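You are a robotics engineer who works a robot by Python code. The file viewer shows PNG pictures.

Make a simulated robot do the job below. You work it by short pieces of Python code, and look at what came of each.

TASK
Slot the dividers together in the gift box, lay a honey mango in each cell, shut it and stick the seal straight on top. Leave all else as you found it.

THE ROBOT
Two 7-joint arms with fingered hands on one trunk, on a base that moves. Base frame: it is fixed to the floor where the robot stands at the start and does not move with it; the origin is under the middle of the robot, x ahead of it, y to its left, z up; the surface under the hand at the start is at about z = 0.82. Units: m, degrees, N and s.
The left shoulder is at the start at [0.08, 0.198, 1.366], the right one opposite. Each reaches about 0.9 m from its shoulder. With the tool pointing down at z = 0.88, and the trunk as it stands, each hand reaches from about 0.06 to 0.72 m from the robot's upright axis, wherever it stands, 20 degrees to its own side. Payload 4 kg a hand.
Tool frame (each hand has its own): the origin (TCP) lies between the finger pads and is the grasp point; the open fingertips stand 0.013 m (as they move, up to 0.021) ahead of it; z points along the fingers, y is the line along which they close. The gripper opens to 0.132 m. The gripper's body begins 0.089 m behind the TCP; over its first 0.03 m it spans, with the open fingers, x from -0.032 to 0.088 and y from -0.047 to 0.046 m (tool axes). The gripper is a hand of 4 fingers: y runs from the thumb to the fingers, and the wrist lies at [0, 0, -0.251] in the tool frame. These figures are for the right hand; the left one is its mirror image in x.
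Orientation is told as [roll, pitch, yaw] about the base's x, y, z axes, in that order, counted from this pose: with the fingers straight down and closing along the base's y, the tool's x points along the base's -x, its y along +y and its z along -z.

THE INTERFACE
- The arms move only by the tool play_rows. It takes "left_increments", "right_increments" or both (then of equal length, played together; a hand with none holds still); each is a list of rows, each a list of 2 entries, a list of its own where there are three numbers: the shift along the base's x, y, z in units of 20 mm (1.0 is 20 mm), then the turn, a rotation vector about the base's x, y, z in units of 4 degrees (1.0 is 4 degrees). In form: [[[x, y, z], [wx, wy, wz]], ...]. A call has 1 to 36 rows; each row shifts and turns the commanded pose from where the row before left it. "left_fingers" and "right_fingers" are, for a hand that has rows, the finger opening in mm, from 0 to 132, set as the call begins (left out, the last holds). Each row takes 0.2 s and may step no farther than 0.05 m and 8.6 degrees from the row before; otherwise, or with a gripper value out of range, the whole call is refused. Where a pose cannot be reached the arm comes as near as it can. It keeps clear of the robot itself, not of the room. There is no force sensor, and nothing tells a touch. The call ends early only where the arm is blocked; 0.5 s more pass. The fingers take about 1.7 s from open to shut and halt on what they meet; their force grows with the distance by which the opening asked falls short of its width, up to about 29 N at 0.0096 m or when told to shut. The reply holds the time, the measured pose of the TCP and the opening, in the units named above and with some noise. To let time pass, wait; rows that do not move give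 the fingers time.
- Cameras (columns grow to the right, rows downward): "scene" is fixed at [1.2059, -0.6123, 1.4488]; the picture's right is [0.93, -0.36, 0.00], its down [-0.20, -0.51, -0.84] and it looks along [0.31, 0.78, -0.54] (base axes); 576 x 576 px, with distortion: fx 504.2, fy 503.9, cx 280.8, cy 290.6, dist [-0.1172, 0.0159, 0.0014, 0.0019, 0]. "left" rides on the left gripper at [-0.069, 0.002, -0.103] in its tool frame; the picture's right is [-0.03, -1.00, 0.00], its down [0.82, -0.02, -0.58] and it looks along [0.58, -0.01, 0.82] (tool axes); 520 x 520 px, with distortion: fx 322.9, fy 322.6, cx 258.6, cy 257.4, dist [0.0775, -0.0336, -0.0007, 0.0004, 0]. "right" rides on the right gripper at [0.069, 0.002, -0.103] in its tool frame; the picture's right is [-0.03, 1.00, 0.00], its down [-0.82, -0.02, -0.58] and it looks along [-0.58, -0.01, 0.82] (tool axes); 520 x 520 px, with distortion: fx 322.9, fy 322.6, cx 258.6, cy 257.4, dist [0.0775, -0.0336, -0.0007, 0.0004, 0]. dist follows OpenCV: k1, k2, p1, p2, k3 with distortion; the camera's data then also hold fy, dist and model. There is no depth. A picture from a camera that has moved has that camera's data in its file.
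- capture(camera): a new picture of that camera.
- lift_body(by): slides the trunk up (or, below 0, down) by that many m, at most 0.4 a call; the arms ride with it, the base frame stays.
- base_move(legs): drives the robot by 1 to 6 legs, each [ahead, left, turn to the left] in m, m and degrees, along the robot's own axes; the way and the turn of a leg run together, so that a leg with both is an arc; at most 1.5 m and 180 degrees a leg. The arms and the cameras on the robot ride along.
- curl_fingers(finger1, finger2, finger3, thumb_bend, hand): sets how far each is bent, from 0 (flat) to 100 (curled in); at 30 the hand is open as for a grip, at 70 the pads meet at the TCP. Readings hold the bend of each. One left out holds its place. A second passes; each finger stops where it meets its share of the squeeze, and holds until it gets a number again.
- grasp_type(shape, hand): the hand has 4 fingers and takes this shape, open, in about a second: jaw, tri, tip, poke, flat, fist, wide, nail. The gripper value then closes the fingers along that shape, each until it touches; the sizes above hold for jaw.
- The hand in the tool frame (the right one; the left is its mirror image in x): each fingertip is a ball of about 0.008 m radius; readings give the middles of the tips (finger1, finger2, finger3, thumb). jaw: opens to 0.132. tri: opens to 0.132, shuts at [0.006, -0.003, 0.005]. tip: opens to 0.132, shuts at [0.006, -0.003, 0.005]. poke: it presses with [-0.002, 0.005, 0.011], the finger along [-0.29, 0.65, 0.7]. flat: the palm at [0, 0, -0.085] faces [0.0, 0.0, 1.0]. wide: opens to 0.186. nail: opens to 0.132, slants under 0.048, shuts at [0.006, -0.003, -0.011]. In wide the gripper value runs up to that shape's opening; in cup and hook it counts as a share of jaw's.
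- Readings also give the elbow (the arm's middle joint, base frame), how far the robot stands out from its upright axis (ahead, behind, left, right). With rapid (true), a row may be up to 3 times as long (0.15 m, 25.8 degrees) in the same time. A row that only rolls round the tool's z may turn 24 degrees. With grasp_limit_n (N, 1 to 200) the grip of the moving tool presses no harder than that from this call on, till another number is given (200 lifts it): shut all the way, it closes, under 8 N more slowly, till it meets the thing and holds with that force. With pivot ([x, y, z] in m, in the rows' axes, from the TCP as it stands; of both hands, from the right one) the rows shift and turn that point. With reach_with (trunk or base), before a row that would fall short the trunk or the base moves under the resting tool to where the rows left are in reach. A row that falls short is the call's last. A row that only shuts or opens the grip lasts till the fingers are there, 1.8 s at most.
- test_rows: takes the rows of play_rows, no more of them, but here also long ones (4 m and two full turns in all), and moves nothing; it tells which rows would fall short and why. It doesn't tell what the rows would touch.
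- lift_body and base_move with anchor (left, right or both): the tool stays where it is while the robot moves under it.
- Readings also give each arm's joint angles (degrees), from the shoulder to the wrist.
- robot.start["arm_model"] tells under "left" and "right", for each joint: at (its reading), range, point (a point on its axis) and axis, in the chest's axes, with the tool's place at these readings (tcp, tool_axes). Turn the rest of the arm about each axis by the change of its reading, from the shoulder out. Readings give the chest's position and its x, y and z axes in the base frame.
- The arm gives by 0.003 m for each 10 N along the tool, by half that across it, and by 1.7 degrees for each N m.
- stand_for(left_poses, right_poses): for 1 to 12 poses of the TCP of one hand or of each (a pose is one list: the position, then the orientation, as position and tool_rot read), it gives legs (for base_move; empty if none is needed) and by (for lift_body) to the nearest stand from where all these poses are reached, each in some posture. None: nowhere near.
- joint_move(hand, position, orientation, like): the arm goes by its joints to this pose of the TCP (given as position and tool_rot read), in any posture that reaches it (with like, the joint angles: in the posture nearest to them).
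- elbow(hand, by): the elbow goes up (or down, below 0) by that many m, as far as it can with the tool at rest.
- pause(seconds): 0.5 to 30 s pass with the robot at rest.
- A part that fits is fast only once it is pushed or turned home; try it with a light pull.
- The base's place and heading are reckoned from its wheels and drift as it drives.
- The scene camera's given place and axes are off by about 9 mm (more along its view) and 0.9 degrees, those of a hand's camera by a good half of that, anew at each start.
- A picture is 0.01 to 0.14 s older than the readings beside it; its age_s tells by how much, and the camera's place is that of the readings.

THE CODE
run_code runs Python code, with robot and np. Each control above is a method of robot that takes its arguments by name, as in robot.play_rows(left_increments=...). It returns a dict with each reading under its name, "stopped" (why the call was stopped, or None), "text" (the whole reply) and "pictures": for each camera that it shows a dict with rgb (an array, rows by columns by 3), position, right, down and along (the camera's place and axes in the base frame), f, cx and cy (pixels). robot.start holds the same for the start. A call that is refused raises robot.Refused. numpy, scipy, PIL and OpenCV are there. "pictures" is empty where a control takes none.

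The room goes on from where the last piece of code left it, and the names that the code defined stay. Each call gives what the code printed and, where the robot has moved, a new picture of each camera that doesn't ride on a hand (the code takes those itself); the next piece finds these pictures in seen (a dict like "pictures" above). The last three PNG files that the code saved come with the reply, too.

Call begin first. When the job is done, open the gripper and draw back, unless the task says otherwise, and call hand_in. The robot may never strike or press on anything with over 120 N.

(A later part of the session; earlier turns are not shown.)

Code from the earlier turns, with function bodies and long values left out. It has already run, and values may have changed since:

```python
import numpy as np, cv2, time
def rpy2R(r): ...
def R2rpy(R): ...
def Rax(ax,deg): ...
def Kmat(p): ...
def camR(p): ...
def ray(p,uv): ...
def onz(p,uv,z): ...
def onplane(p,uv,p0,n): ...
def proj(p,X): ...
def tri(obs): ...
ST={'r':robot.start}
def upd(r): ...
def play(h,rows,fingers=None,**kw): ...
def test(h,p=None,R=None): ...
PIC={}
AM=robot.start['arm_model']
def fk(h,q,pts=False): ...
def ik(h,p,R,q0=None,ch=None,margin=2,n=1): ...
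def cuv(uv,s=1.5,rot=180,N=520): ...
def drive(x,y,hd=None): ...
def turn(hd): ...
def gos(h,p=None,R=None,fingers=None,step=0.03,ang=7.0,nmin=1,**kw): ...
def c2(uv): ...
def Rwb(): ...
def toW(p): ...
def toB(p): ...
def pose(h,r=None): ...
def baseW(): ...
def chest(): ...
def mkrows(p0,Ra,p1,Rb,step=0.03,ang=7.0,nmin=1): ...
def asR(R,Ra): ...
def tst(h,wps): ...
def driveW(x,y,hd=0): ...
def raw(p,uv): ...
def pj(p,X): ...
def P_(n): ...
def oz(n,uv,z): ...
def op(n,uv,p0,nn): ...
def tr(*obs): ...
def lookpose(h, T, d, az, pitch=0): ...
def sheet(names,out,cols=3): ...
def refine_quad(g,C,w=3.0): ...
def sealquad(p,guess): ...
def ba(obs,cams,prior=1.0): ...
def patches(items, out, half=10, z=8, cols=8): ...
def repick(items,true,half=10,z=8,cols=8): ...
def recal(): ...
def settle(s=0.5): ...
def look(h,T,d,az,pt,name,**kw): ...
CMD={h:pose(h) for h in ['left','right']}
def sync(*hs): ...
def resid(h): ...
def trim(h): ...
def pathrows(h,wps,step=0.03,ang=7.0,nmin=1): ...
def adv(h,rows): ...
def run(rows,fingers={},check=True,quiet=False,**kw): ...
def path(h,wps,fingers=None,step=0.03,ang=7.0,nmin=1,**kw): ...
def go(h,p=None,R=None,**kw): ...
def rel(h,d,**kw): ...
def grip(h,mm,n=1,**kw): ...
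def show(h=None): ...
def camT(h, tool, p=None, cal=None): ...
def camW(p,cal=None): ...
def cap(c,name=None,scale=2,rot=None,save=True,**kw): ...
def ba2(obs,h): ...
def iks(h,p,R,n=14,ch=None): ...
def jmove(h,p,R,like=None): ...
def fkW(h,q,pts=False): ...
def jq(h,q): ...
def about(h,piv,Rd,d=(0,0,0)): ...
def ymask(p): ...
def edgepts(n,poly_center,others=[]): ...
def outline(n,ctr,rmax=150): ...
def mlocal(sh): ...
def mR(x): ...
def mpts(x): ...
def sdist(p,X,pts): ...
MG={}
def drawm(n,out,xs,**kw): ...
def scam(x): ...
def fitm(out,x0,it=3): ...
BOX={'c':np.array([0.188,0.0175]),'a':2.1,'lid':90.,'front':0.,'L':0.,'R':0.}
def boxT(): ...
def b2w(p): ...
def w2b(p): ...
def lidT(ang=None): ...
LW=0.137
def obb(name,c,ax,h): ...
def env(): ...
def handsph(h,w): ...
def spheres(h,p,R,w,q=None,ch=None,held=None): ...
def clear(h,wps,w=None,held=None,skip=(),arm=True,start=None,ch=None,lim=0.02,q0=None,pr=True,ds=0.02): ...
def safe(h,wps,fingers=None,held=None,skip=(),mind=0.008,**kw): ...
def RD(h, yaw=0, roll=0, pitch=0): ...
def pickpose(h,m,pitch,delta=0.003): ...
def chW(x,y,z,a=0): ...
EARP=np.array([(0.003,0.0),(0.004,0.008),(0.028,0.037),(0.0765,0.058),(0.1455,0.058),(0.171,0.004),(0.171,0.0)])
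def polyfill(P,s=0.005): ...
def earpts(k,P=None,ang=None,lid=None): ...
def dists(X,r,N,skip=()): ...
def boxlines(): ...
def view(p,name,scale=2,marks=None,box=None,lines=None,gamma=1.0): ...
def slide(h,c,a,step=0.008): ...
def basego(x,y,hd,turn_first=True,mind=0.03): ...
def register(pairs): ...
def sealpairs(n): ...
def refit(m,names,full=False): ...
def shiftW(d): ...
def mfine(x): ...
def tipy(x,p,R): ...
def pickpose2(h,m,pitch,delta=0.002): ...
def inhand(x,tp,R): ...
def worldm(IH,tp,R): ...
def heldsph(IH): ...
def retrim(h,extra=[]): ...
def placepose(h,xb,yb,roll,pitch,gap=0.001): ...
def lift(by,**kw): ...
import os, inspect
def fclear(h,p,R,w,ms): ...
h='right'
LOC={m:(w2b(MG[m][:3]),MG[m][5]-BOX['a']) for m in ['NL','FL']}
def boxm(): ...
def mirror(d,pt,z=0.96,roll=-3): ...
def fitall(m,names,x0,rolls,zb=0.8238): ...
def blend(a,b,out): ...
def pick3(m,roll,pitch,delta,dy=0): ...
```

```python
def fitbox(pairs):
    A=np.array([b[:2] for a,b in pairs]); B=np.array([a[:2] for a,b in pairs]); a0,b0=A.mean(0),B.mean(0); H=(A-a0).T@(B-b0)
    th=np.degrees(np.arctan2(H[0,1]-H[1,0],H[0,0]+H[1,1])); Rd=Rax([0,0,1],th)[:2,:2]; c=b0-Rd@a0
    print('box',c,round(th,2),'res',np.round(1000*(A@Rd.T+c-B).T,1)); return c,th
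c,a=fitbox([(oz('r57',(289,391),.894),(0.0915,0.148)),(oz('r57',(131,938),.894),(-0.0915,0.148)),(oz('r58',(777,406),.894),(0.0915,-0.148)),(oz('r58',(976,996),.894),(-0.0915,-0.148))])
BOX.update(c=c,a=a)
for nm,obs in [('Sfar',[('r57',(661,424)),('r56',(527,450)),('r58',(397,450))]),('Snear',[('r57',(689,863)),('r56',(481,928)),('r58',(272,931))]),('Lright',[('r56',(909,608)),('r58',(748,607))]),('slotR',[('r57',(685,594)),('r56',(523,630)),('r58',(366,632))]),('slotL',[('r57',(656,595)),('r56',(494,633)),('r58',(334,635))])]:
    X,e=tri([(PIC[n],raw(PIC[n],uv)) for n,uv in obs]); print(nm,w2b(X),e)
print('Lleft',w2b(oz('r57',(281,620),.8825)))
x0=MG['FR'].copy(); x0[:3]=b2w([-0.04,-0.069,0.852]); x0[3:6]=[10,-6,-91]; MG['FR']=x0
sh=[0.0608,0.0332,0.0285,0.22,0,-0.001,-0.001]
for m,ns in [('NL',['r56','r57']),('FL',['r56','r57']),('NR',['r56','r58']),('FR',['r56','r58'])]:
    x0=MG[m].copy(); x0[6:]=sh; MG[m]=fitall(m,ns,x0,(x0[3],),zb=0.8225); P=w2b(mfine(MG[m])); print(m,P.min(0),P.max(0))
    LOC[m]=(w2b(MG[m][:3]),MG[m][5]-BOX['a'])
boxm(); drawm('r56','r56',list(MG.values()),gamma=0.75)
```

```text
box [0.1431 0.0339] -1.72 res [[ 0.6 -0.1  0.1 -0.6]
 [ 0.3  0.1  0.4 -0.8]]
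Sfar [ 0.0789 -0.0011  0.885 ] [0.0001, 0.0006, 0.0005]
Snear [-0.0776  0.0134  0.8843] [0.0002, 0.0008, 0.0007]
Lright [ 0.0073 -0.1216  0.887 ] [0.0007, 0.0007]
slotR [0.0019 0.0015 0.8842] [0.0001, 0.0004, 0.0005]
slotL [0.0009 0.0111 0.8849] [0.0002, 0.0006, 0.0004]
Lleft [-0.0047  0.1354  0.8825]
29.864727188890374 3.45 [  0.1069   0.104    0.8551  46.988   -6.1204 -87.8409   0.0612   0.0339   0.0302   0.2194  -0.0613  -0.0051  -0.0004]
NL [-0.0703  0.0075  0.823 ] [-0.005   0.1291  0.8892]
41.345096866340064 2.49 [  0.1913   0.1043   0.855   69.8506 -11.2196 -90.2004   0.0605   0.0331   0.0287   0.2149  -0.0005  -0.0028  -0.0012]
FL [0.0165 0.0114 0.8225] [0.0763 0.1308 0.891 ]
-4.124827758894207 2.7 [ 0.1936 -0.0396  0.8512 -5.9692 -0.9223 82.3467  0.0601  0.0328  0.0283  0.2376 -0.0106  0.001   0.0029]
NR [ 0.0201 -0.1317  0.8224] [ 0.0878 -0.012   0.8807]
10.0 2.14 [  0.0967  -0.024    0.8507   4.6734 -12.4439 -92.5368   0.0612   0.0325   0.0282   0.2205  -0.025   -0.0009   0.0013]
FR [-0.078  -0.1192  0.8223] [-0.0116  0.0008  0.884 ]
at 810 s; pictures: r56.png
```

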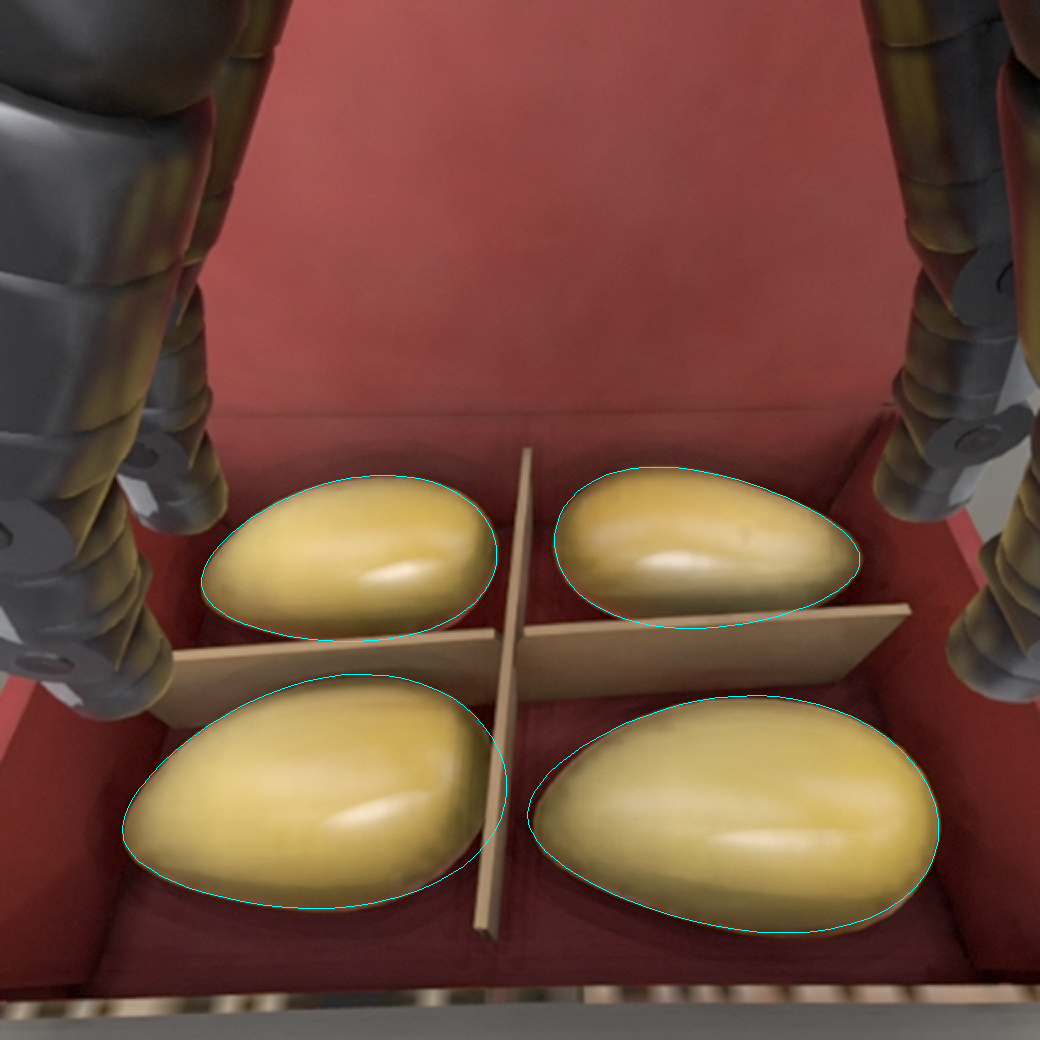

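```python
BOX['cross']=(0.0014,0.0063)
R=RD(h,90+BOX['a']+2.7); p=b2w([0.0014,0.0063,0.8825])
for w in (3,14,20): print(w,fclear(h,p,R,w,list(MG)))
grip(h,18)
W2=[(p+[-0.01,-0.02,0.08],RD(h,45)),(p+[0,0,0.04],R)]
print(tst(h,W2+[(p,R)])); safe(h,W2); settle(); show('right'); cap(h,'r59',lines=boxlines(),gamma=0.75);
```

```text
3 {'NR': np.float64(18.2), 'FR': np.float64(20.0), 'NL': np.float64(-1.4), 'FL': np.float64(3.4)}
14 {'NR': np.float64(16.3), 'FR': np.float64(17.8), 'NL': np.float64(-3.4), 'FL': np.float64(1.3)}
20 {'NR': np.float64(15.0), 'FR': np.float64(16.8), 'NL': np.float64(-4.2), 'FL': np.float64(-0.1)}
every row is in reach
right near {} 
right [0.146  0.0388 0.9228] [ 0.3  0.2 91.1] w 0.0192 bend [65.0, 65.0, 65.0, 64.0] res [ 1.3 -1.3  0.3 -0.2  0.3  0.1] q [-27.6, 10.4, 47.6, 39.5, 41.4, -120.8, -83.8]
at 817 s; pictures: scene, r59.png
```

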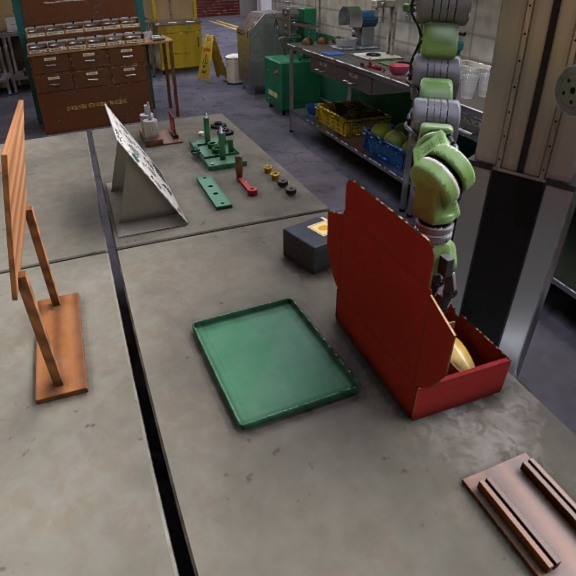

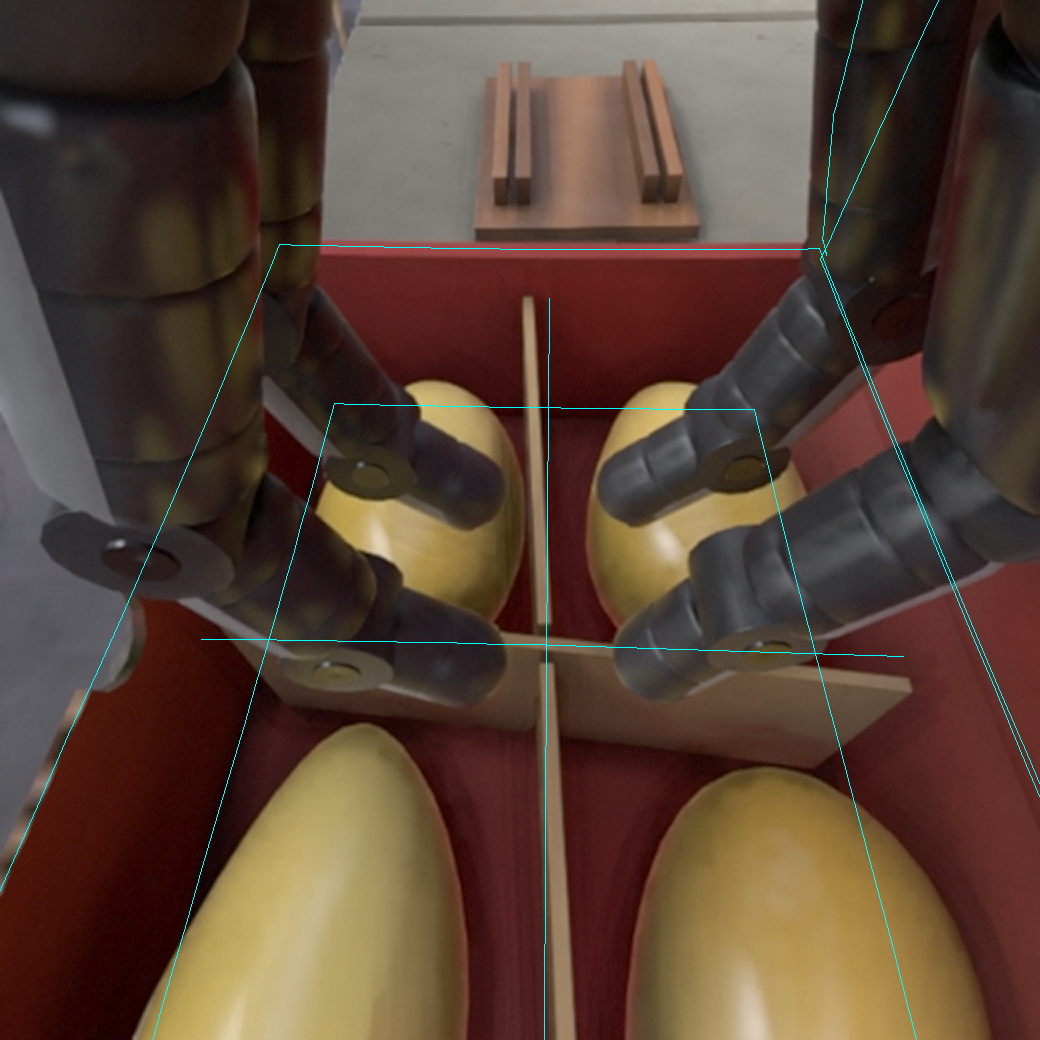

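```python
p=b2w([0.003,-0.027,0.8815]); print(fclear(h,p,R,19,list(MG)))
safe(h,[(p+[0,0,0.03],R)]); go(h,p,R,step=0.005); grip(h,0,grasp_limit_n=8); settle(); show('right'); cap(h,'r60',lines=boxlines(),gamma=0.75)
p2,R2=about(h,b2w([0.0014,0.0063,0.8825]),Rax([0,0,1],-2.7),Rax([0,0,1],BOX['a'])@[0.0006,-0.0058,0]); go(h,p2,R2,step=0.0015,ang=0.7)
rel(h,[0,0,-0.003],step=0.001); settle(); BOX['cross']=(0.002,0.0005); cap(h,'r61',lines=boxlines(),gamma=0.75); show('right')
```

```text
{'NR': np.float64(2.0), 'FR': np.float64(3.3), 'NL': np.float64(19.0), 'FL': np.float64(20.5)}
right near {'divL': (20, 'finger', 0), 'divS': (19, 'finger', 0)} 
right [0.1472 0.0058 0.8808] [ 0.3  0.2 91.1] w 0.0 bend [70.0, 70.0, 71.0, 70.0] res [ 2.  -1.  -0.7 -0.2  0.3  0.1] q [-25.2, 4.2, 46.2, 43.7, 38.5, -115.6, -89.1]
right [ 0.1446 -0.0002  0.8802] [-0.   0.1 88.5] w 0.0 bend [70.0, 70.0, 71.0, 70.0] res [ 0.5 -1.3  1.7 -0.1  0.   0.2] q [-25.1, 2.6, 47.2, 44.5, 38.5, -115.7, -86.6]
at 824 s; pictures: scene, r60.png, r61.png
```

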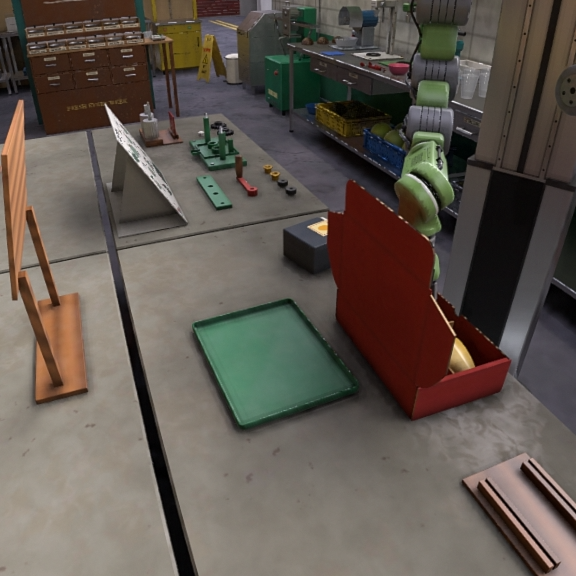

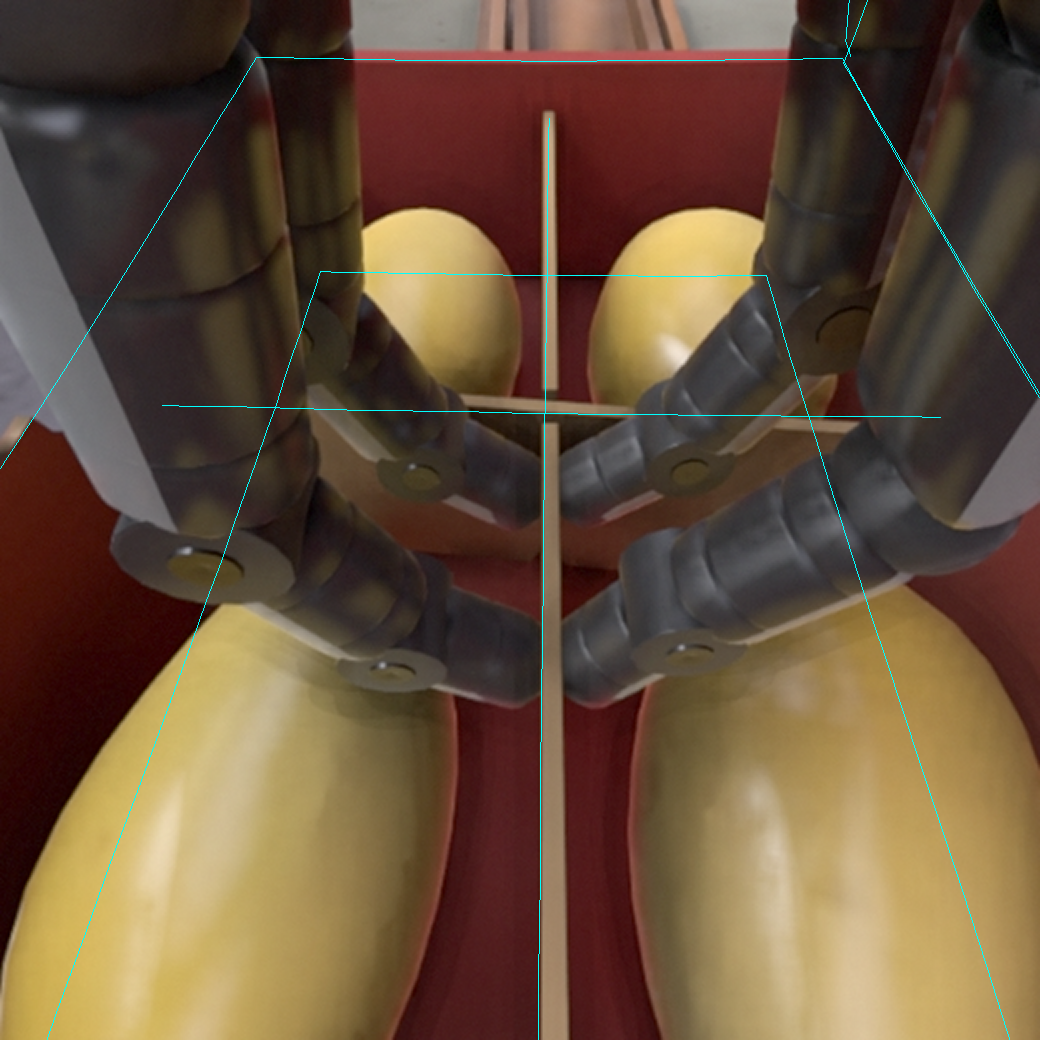

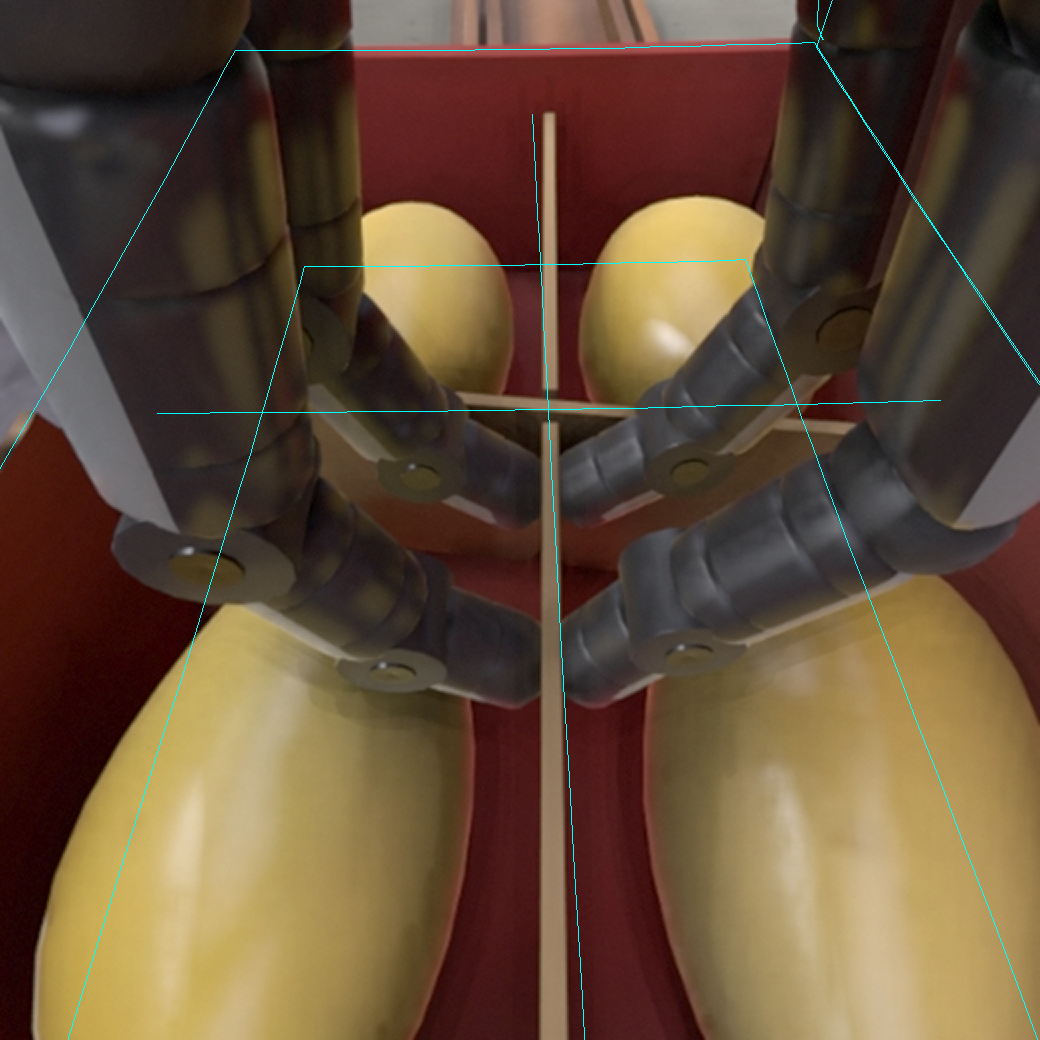

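```python
print(w2b(oz('r61',(549,114),.8825)),w2b(oz('r61',(554,1039),.8825)))
rel(h,[0,0,0.0015],step=0.001)
p2,R2=about(h,b2w([0.002,0.0,0.8825]),Rax([0,0,1],1.8),[-0.0005,0,0]); go(h,p2,R2,step=0.0015,ang=0.6)
rel(h,[0,0,-0.0015],step=0.001); grip(h,16); rel(h,[0,0,0.04],step=0.008)
safe(h,[(CMD[h][0]+[-0.012,0.01,0.04],RD(h,45)),((0.115,0.034,0.975),RD(h,-1.7))]); grip(h,132); settle(); cap(h,'r62',lines=boxlines(),gamma=0.75);
```

```text
[0.0073 0.1318 0.8825] [-0.0015 -0.1016  0.8825]
right near {}
at 835 s; pictures: scene, r62.png
```

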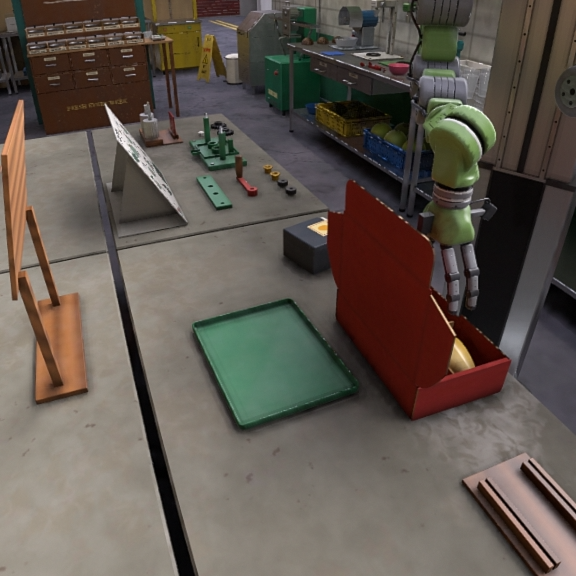

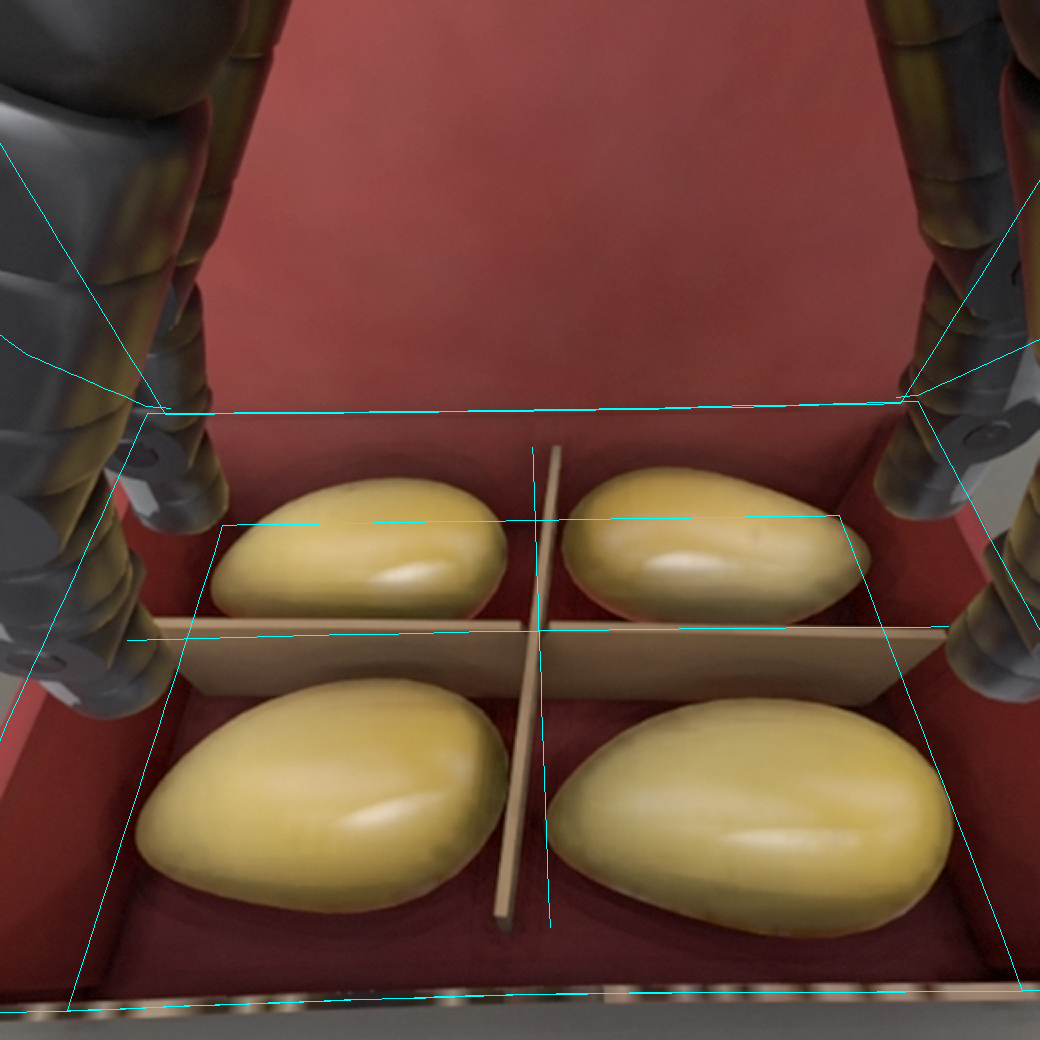

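```python
A=w2b(oz('r62',(557,447),.8825)); B=w2b(oz('r62',(502,915),.8825)); Lr=w2b(oz('r62',(946,633),.8825)); Ll=w2b(oz('r62',(157,623),.8825)); print(A,B,Lr,Ll)
aS=np.degrees(np.arctan2(*(A-B)[1::-1])); C=(A+B)/2; print(aS,C,np.degrees(np.arctan2(-(Ll-Lr)[0],(Ll-Lr)[1])))
for m,ns in [('NL',['r62','r57']),('FL',['r62','r57'])]:
    x0=MG[m].copy(); x0[6:]=sh; x0[3]=15; x0[2]=0.853; MG[m]=refit(m,ns) if False else fitall(m,ns,x0,(15,),zb=0.8225); P=w2b(mfine(MG[m])); print(m,P.min(0),P.max(0)); LOC[m]=(w2b(MG[m][:3]),MG[m][5]-BOX['a'])
boxm()
for s in (-0.007,0,0.007,0.03,0.045):
    d=(A-B)/np.linalg.norm(A-B); q=C+s*d; q[2]=0.884
    print(s,fclear(h,b2w(q),RD(h,BOX['a']+aS),14,list(MG)),fclear(h,b2w([C[0]+s,C[1],0.884]),RD(h,BOX['a']-1),14,list(MG)))
```

```text
[ 0.0823 -0.0092  0.8825] [-0.0757  0.0125  0.8825] [-0.0001 -0.1288  0.8825] [0.0079 0.1244 0.8825]
-7.82001460478749 [0.0033 0.0016 0.8825] -1.8217683542232725
15 3.0 [  0.1087   0.1056   0.8524  12.2219  -7.7217 -86.3024   0.0589   0.0343   0.0295   0.2538  -0.0262  -0.003    0.0028]
NL [-0.0705  0.0122  0.8229] [-0.0004  0.1287  0.8856]
15 2.85 [  0.194    0.1046   0.853   15.2137 -12.2638 -92.4209   0.061    0.0323   0.0296   0.1996   0.0088  -0.0023  -0.0004]
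FL [0.0158 0.0119 0.8229] [0.0813 0.1318 0.887 ]
-0.007 {'NR': np.float64(20.6), 'FR': np.float64(15.2), 'NL': np.float64(-2.3), 'FL': np.float64(7.4)} {'NR': np.float64(19.1), 'FR': np.float64(14.6), 'NL': np.float64(-2.1), 'FL': np.float64(8.6)}
0 {'NR': np.float64(15.4), 'FR': np.float64(17.6), 'NL': np.float64(1.4), 'FL': np.float64(3.4)} {'NR': np.float64(14.5), 'FR': np.float64(17.7), 'NL': np.float64(0.8), 'FL': np.float64(3.9)}
0.007 {'NR': np.float64(10.6), 'FR': np.float64(20.7), 'NL': np.float64(5.9), 'FL': np.float64(0.4)} {'NR': np.float64(10.5), 'FR': np.float64(21.5), 'NL': np.float64(4.6), 'FL': np.float64(0.0)}
0.03 {'NR': np.float64(-0.4), 'FR': np.float64(34.5), 'NL': np.float64(23.8), 'FL': np.float64(-1.0)} {'NR': np.float64(2.6), 'FR': np.float64(37.4), 'NL': np.float64(21.0), 'FL': np.float64(-4.9)}
0.045 {'NR': np.float64(-1.4), 'FR': np.float64(45.4), 'NL': np.float64(37.0), 'FL': np.float64(-0.3)} {'NR': np.float64(3.4), 'FR': np.float64(49.4), 'NL': np.float64(33.5), 'FL': np.float64(-1.2)}
at 835 s; pictures: none, as the robot has not moved
```

```python
R=RD(h,BOX['a']+aS); p=b2w([C[0]+0.0012,C[1],0.8842]); grip(h,15)
safe(h,[(p+[0,0,0.03],R)]); go(h,p,R,step=0.005); grip(h,0,grasp_limit_n=7); settle(); cap(h,'r63',lines=boxlines(),gamma=0.75)
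p2,R2=about(h,b2w(C),Rax([0,0,1],7.3),[-0.0008,-0.0005,0]); go(h,p2,R2,step=0.0015,ang=0.8); rel(h,[0,0,-0.0015],step=0.001); settle(); cap(h,'r64',lines=boxlines(),gamma=0.75);
```

```text
right near {}
at 846 s; pictures: scene, r63.png, r64.png
```

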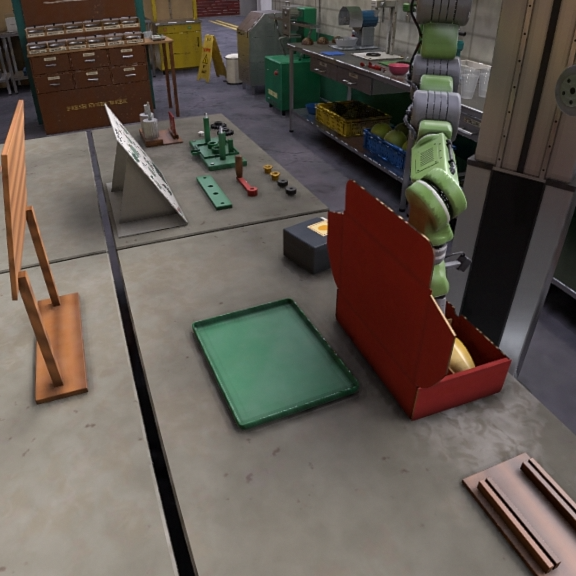

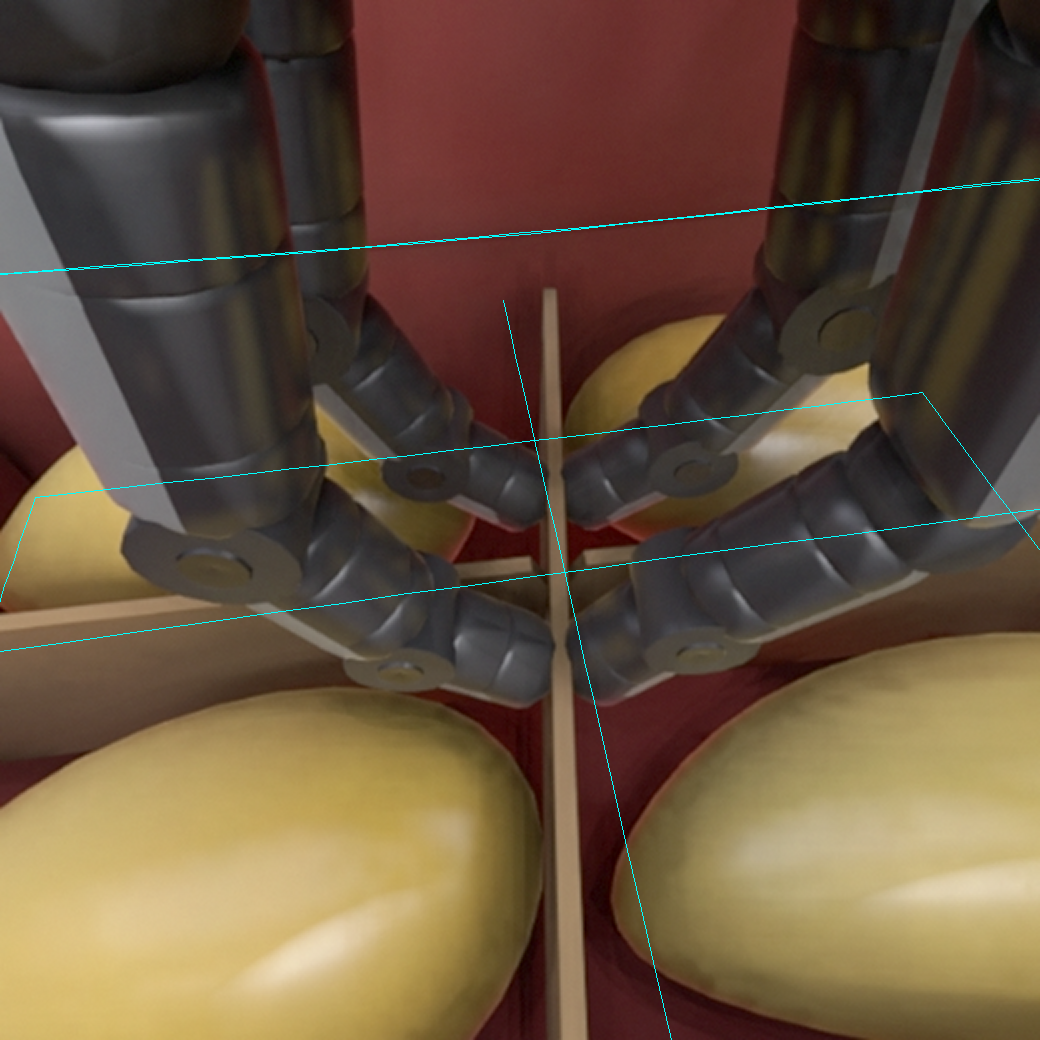

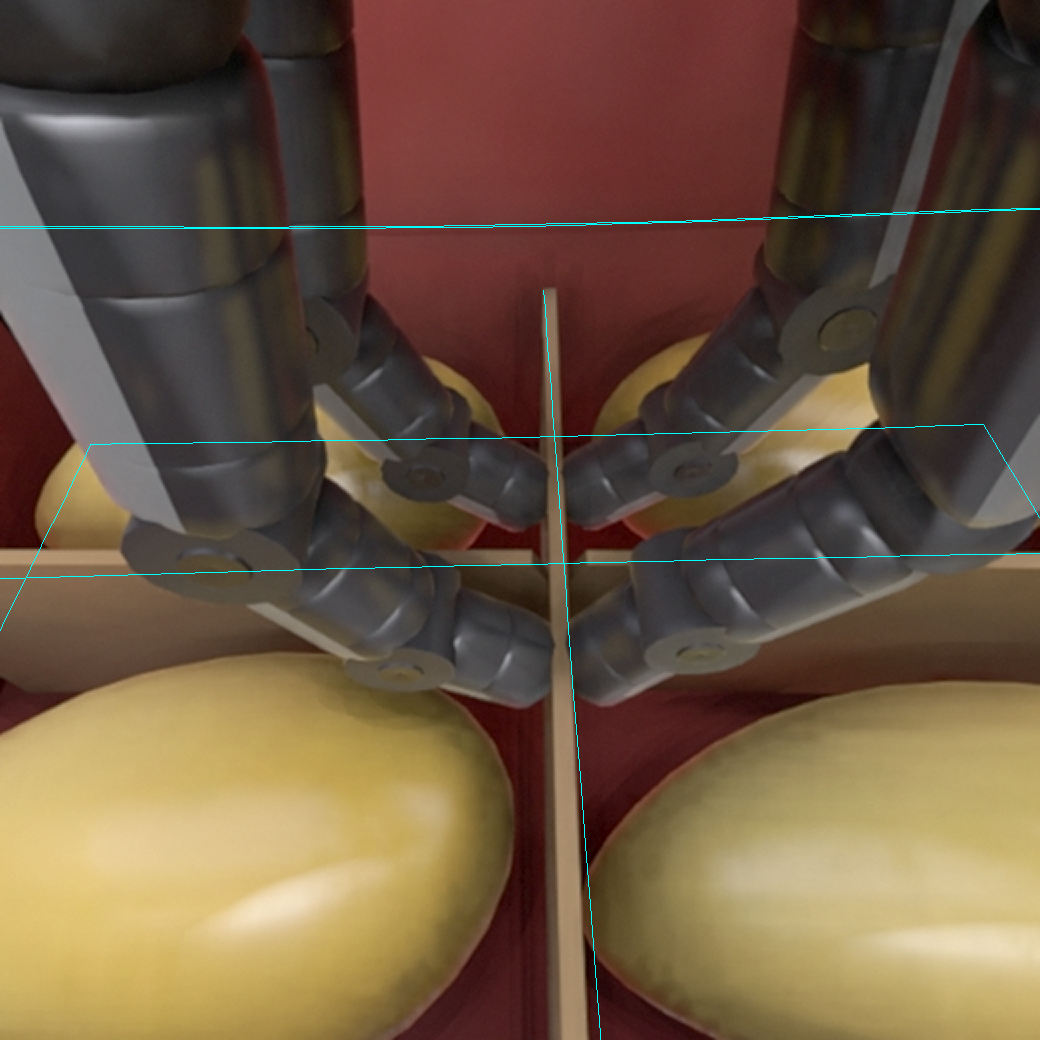

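```python
grip(h,13); rel(h,[0,0,0.04],step=0.008)
safe(h,[((0.105,0.085,0.975),RD(h,-1.7))]); grip(h,132); settle(); cap(h,'r65',lines=boxlines(),gamma=0.75)
safe(h,[((0.112,-0.02,0.975),RD(h,-1.7,0,0))]); settle(); cap(h,'r66',lines=boxlines(),gamma=0.75);
```

```text
right near {} 
right near {}
at 854 s; pictures: scene, r65.png, r66.png
```

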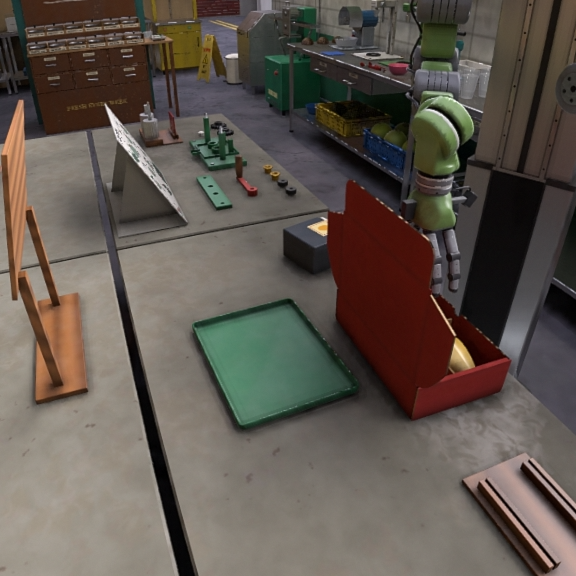

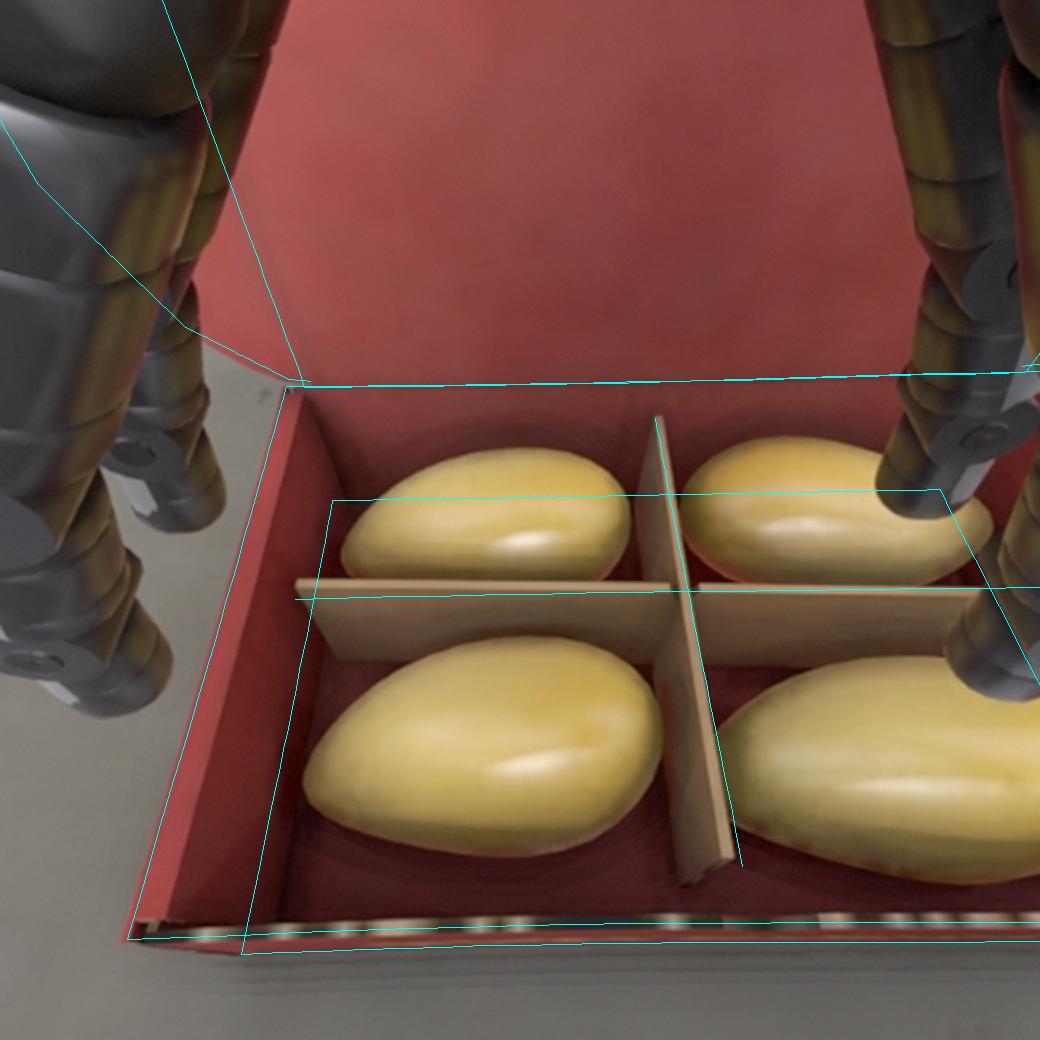

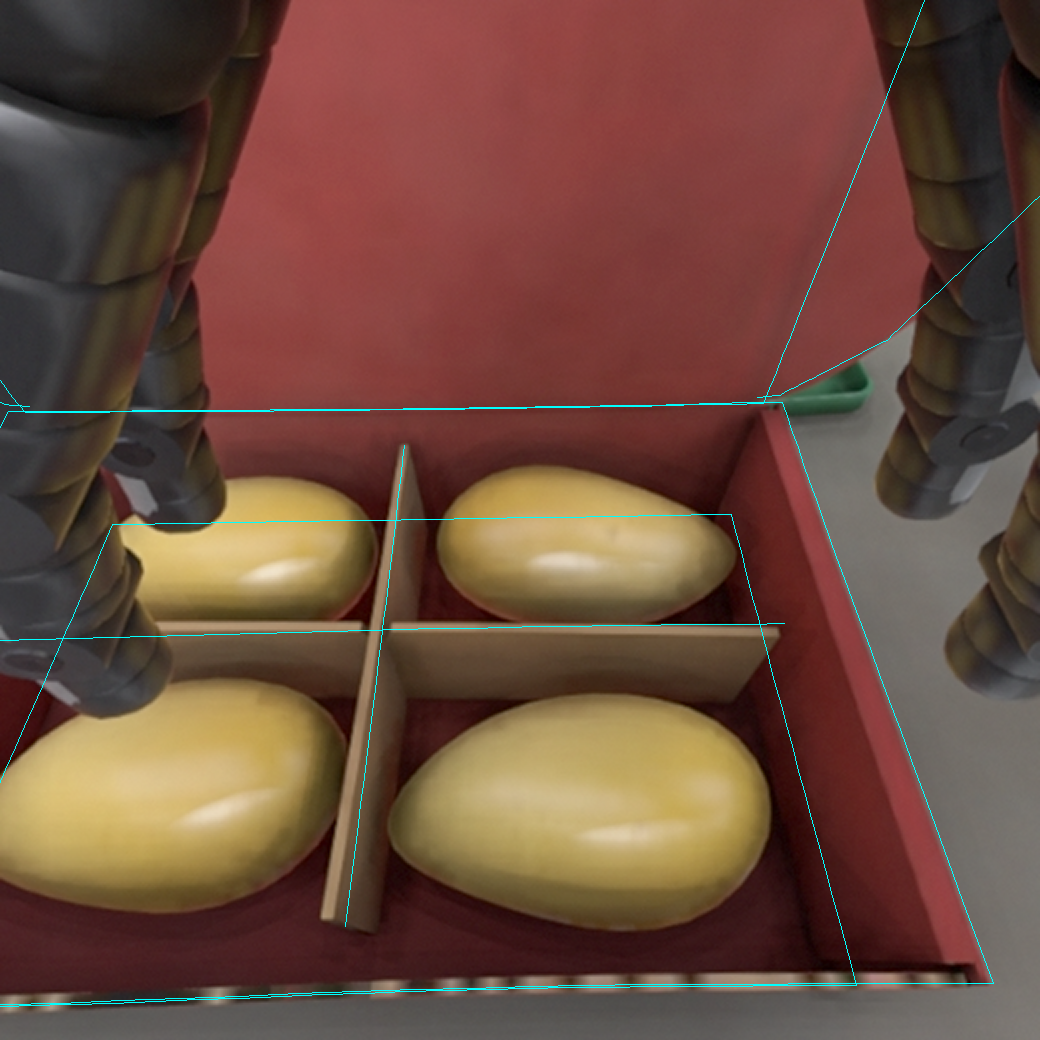

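```python
BOX['cross']=(0.003,0.001)
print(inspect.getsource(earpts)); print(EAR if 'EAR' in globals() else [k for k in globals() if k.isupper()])
print(ST['r']['stands out']); s=cap('scene','s60',lines=boxlines())
for uv in [(817,590),(846,632),(583,262),(1100,640),(1150,670)]: print(uv,oz('s60',uv,0.0))
print(np.array(AM['right']['range']).T, chest()[0])
```

```text
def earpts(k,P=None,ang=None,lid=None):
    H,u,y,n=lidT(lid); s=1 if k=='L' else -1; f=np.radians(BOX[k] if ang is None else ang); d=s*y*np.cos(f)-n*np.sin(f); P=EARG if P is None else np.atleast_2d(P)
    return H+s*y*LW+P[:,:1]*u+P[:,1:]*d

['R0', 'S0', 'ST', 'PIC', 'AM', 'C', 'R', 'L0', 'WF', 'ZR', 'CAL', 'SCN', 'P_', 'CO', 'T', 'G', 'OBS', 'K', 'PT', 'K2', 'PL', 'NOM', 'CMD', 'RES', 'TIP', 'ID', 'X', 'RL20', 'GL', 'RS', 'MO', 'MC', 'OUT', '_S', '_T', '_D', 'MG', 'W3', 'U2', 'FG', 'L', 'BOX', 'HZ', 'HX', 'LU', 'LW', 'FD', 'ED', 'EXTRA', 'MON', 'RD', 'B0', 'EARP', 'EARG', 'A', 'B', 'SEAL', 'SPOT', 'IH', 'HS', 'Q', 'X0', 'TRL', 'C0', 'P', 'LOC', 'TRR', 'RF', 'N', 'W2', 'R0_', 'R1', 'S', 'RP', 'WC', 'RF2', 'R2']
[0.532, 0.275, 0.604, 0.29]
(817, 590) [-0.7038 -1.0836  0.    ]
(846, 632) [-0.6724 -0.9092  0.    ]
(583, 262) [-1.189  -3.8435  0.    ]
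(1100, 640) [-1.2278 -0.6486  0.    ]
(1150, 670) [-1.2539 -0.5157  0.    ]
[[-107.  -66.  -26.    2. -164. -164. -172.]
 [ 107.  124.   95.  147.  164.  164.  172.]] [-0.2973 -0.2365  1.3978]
at 854 s; pictures: s60.png
```

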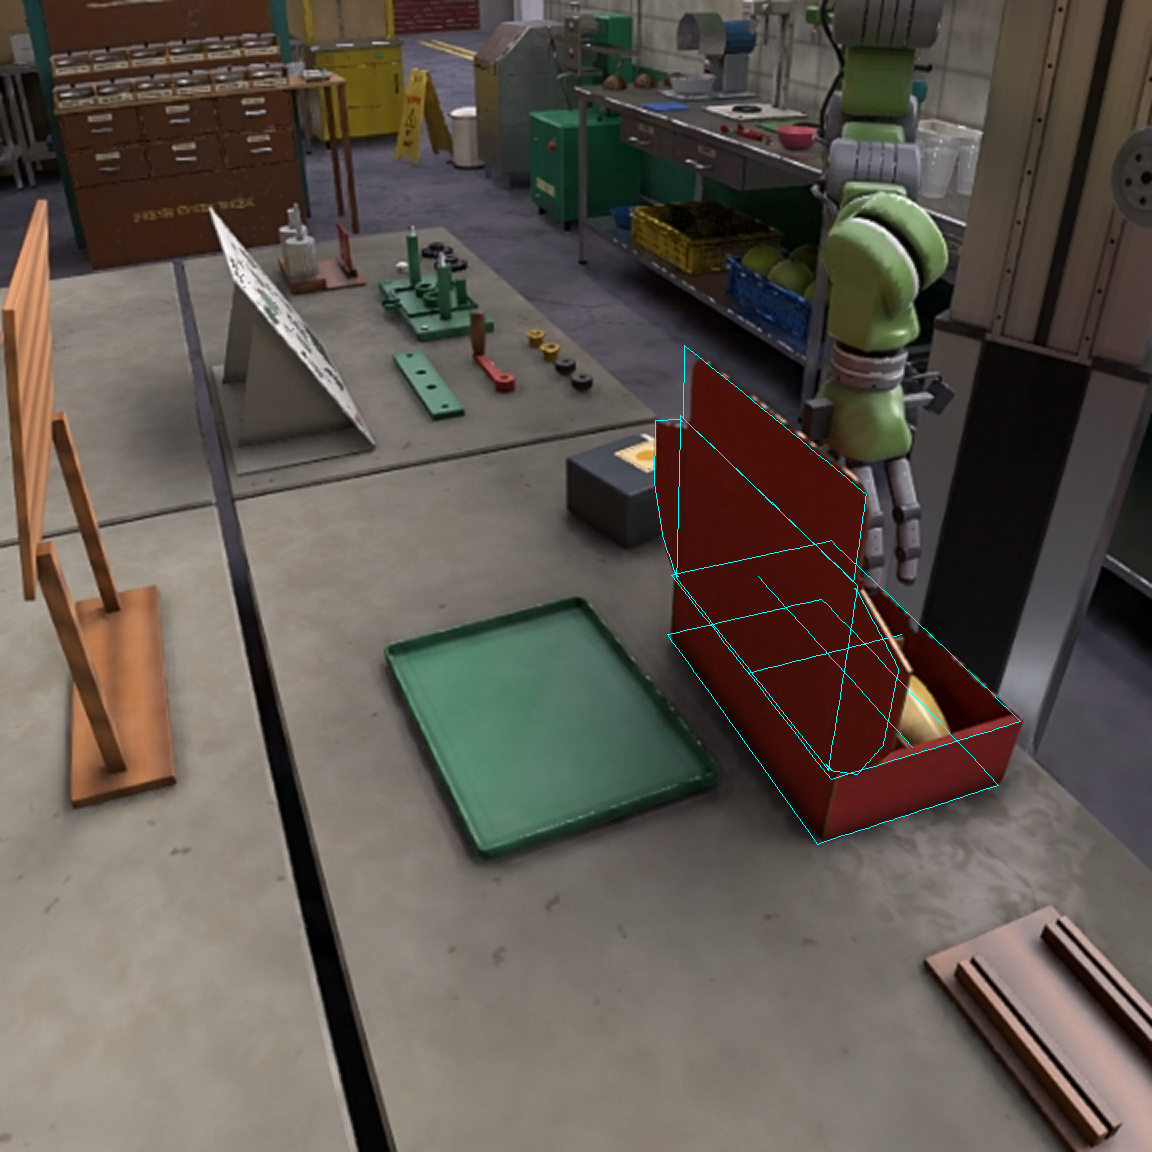

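```python
print(EARP)
def earpose(k,f,ug=0.146,dg=0.034,lam=35,lid=None,back=0.0):
    H,u,y,n=lidT(lid); s=1 if k=='L' else -1; a=np.radians(f); d=s*y*np.cos(a)-n*np.sin(a); l=np.radians(lam)
    z=-(np.cos(l)*u+np.sin(l)*d); cs=np.cos(l)*d-np.sin(l)*u   # camera side
    x=cs if k=='R' else -cs; R=np.c_[x,np.cross(z,x),z]
    return H+s*y*LW+ug*u+dg*d-z*(0.005+back),R
c0,C0=chest()
for bx in (-0.36,-0.40,-0.44):
  for lam in (35,50):
    ch=(np.array([bx+0.002,0.03,1.40]),np.eye(3)); out=[]; q=np.array([10,-10,80,25,45,-120,-80.])
    for f in (0,30,60,90,115):
        p,R=earpose('R',f,lam=lam); e,ea,q=ik('right',p,R,q0=q,ch=ch,margin=1); BOX['R']=f
        D=dists(*spheres('right',p,R,3,q,ch),skip=('earR',)); k=min(D,key=lambda k:D[k][0]); out.append(f"{f}: e{e*1000:.0f}/{ea:.0f} {np.round(q).astype(int)} {k} {D[k][0]*1000:.0f} {D[k][1]}")
    BOX['R']=0; print(bx,lam); print('\n'.join(out))
```

```text
[[0.003  0.    ]
 [0.004  0.008 ]
 [0.028  0.037 ]
 [0.0765 0.058 ]
 [0.1455 0.058 ]
 [0.171  0.004 ]
 [0.171  0.    ]]
-0.36 35
0: e0/0 [  13   18   60   20   84 -133 -135] lid 10 finger
30: e0/0 [  12  -13   83   35   70 -114 -117] lid 10 finger
60: e0/0 [  4 -34  88  55  47 -97 -91] lid 10 finger
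90: e0/0 [-11 -38  88  59  21 -92 -50] lid 10 finger
115: e0/0 [ -22  -27   86   48    8 -103  -13] lid 2 finger
-0.36 50
0: e0/0 [  18   22   51   19   98 -133 -139] lid 13 finger
30: e0/0 [  19  -18   80   37   81 -106 -129] lid 13 finger
60: e0/0 [   9  -44   84   65   52  -78 -107] lid 13 finger
90: e0/0 [-13 -47  79  74   7 -70 -54] lid 13 finger
115: e0/0 [-28 -32  76  62 -11 -92 -10] lid 6 finger
-0.4 35
0: e0/0 [  12   33   45   18   80 -128 -139] lid 10 finger
30: e0/0 [  11    1   69   35   70 -114 -116] lid 10 finger
60: e0/0 [  3 -19  76  53  48 -99 -89] lid 10 finger
90: e0/0 [-10 -23  77  58  22 -95 -50] lid 10 finger
115: e0/0 [ -20  -13   75   48    9 -104  -15] lid 2 finger
-0.4 50
0: e0/0 [  17   39   33   16   94 -127 -145] lid 13 finger
30: e0/0 [  17   -2   60   45   82 -108 -124] lid 13 finger
60: e0/0 [   8  -25   65   71   52  -84 -101] lid 13 finger
90: e0/0 [-12 -29  62  78  11 -77 -55] lid 13 finger
115: e0/0 [-25 -16  59  68  -9 -94 -14] lid 6 finger
-0.44 35
0: e0/0 [  11   52   21   17   76 -120 -145] lid 10 finger
30: e0/0 [  10   16   48   43   70 -115 -114] lid 10 finger
60: e0/0 [   3   -2   56   60   50 -104  -85] lid 10 finger
90: e0/0 [  -9   -6   57   64   25 -100  -49] lid 10 finger
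115: e0/0 [ -18    3   55   55   11 -107  -16] lid 2 finger
-0.44 50
0: e0/0 [  16   72  -12   19   87 -116 -157] lid 13 finger
30: e14/20 [  17   87  -25    3   85 -102 -157] lid 13 finger
60: e30/43 [  15   88  -25    3   80 -100 -133] lid 13 finger
90: e36/52 [-18  94 -25   3   3 -98 -22] lid 13 finger
115: e25/35 [ -28   87  -25    3  -20 -101   27] lid 6 finger
at 854 s; pictures: none, as the robot has not moved
```

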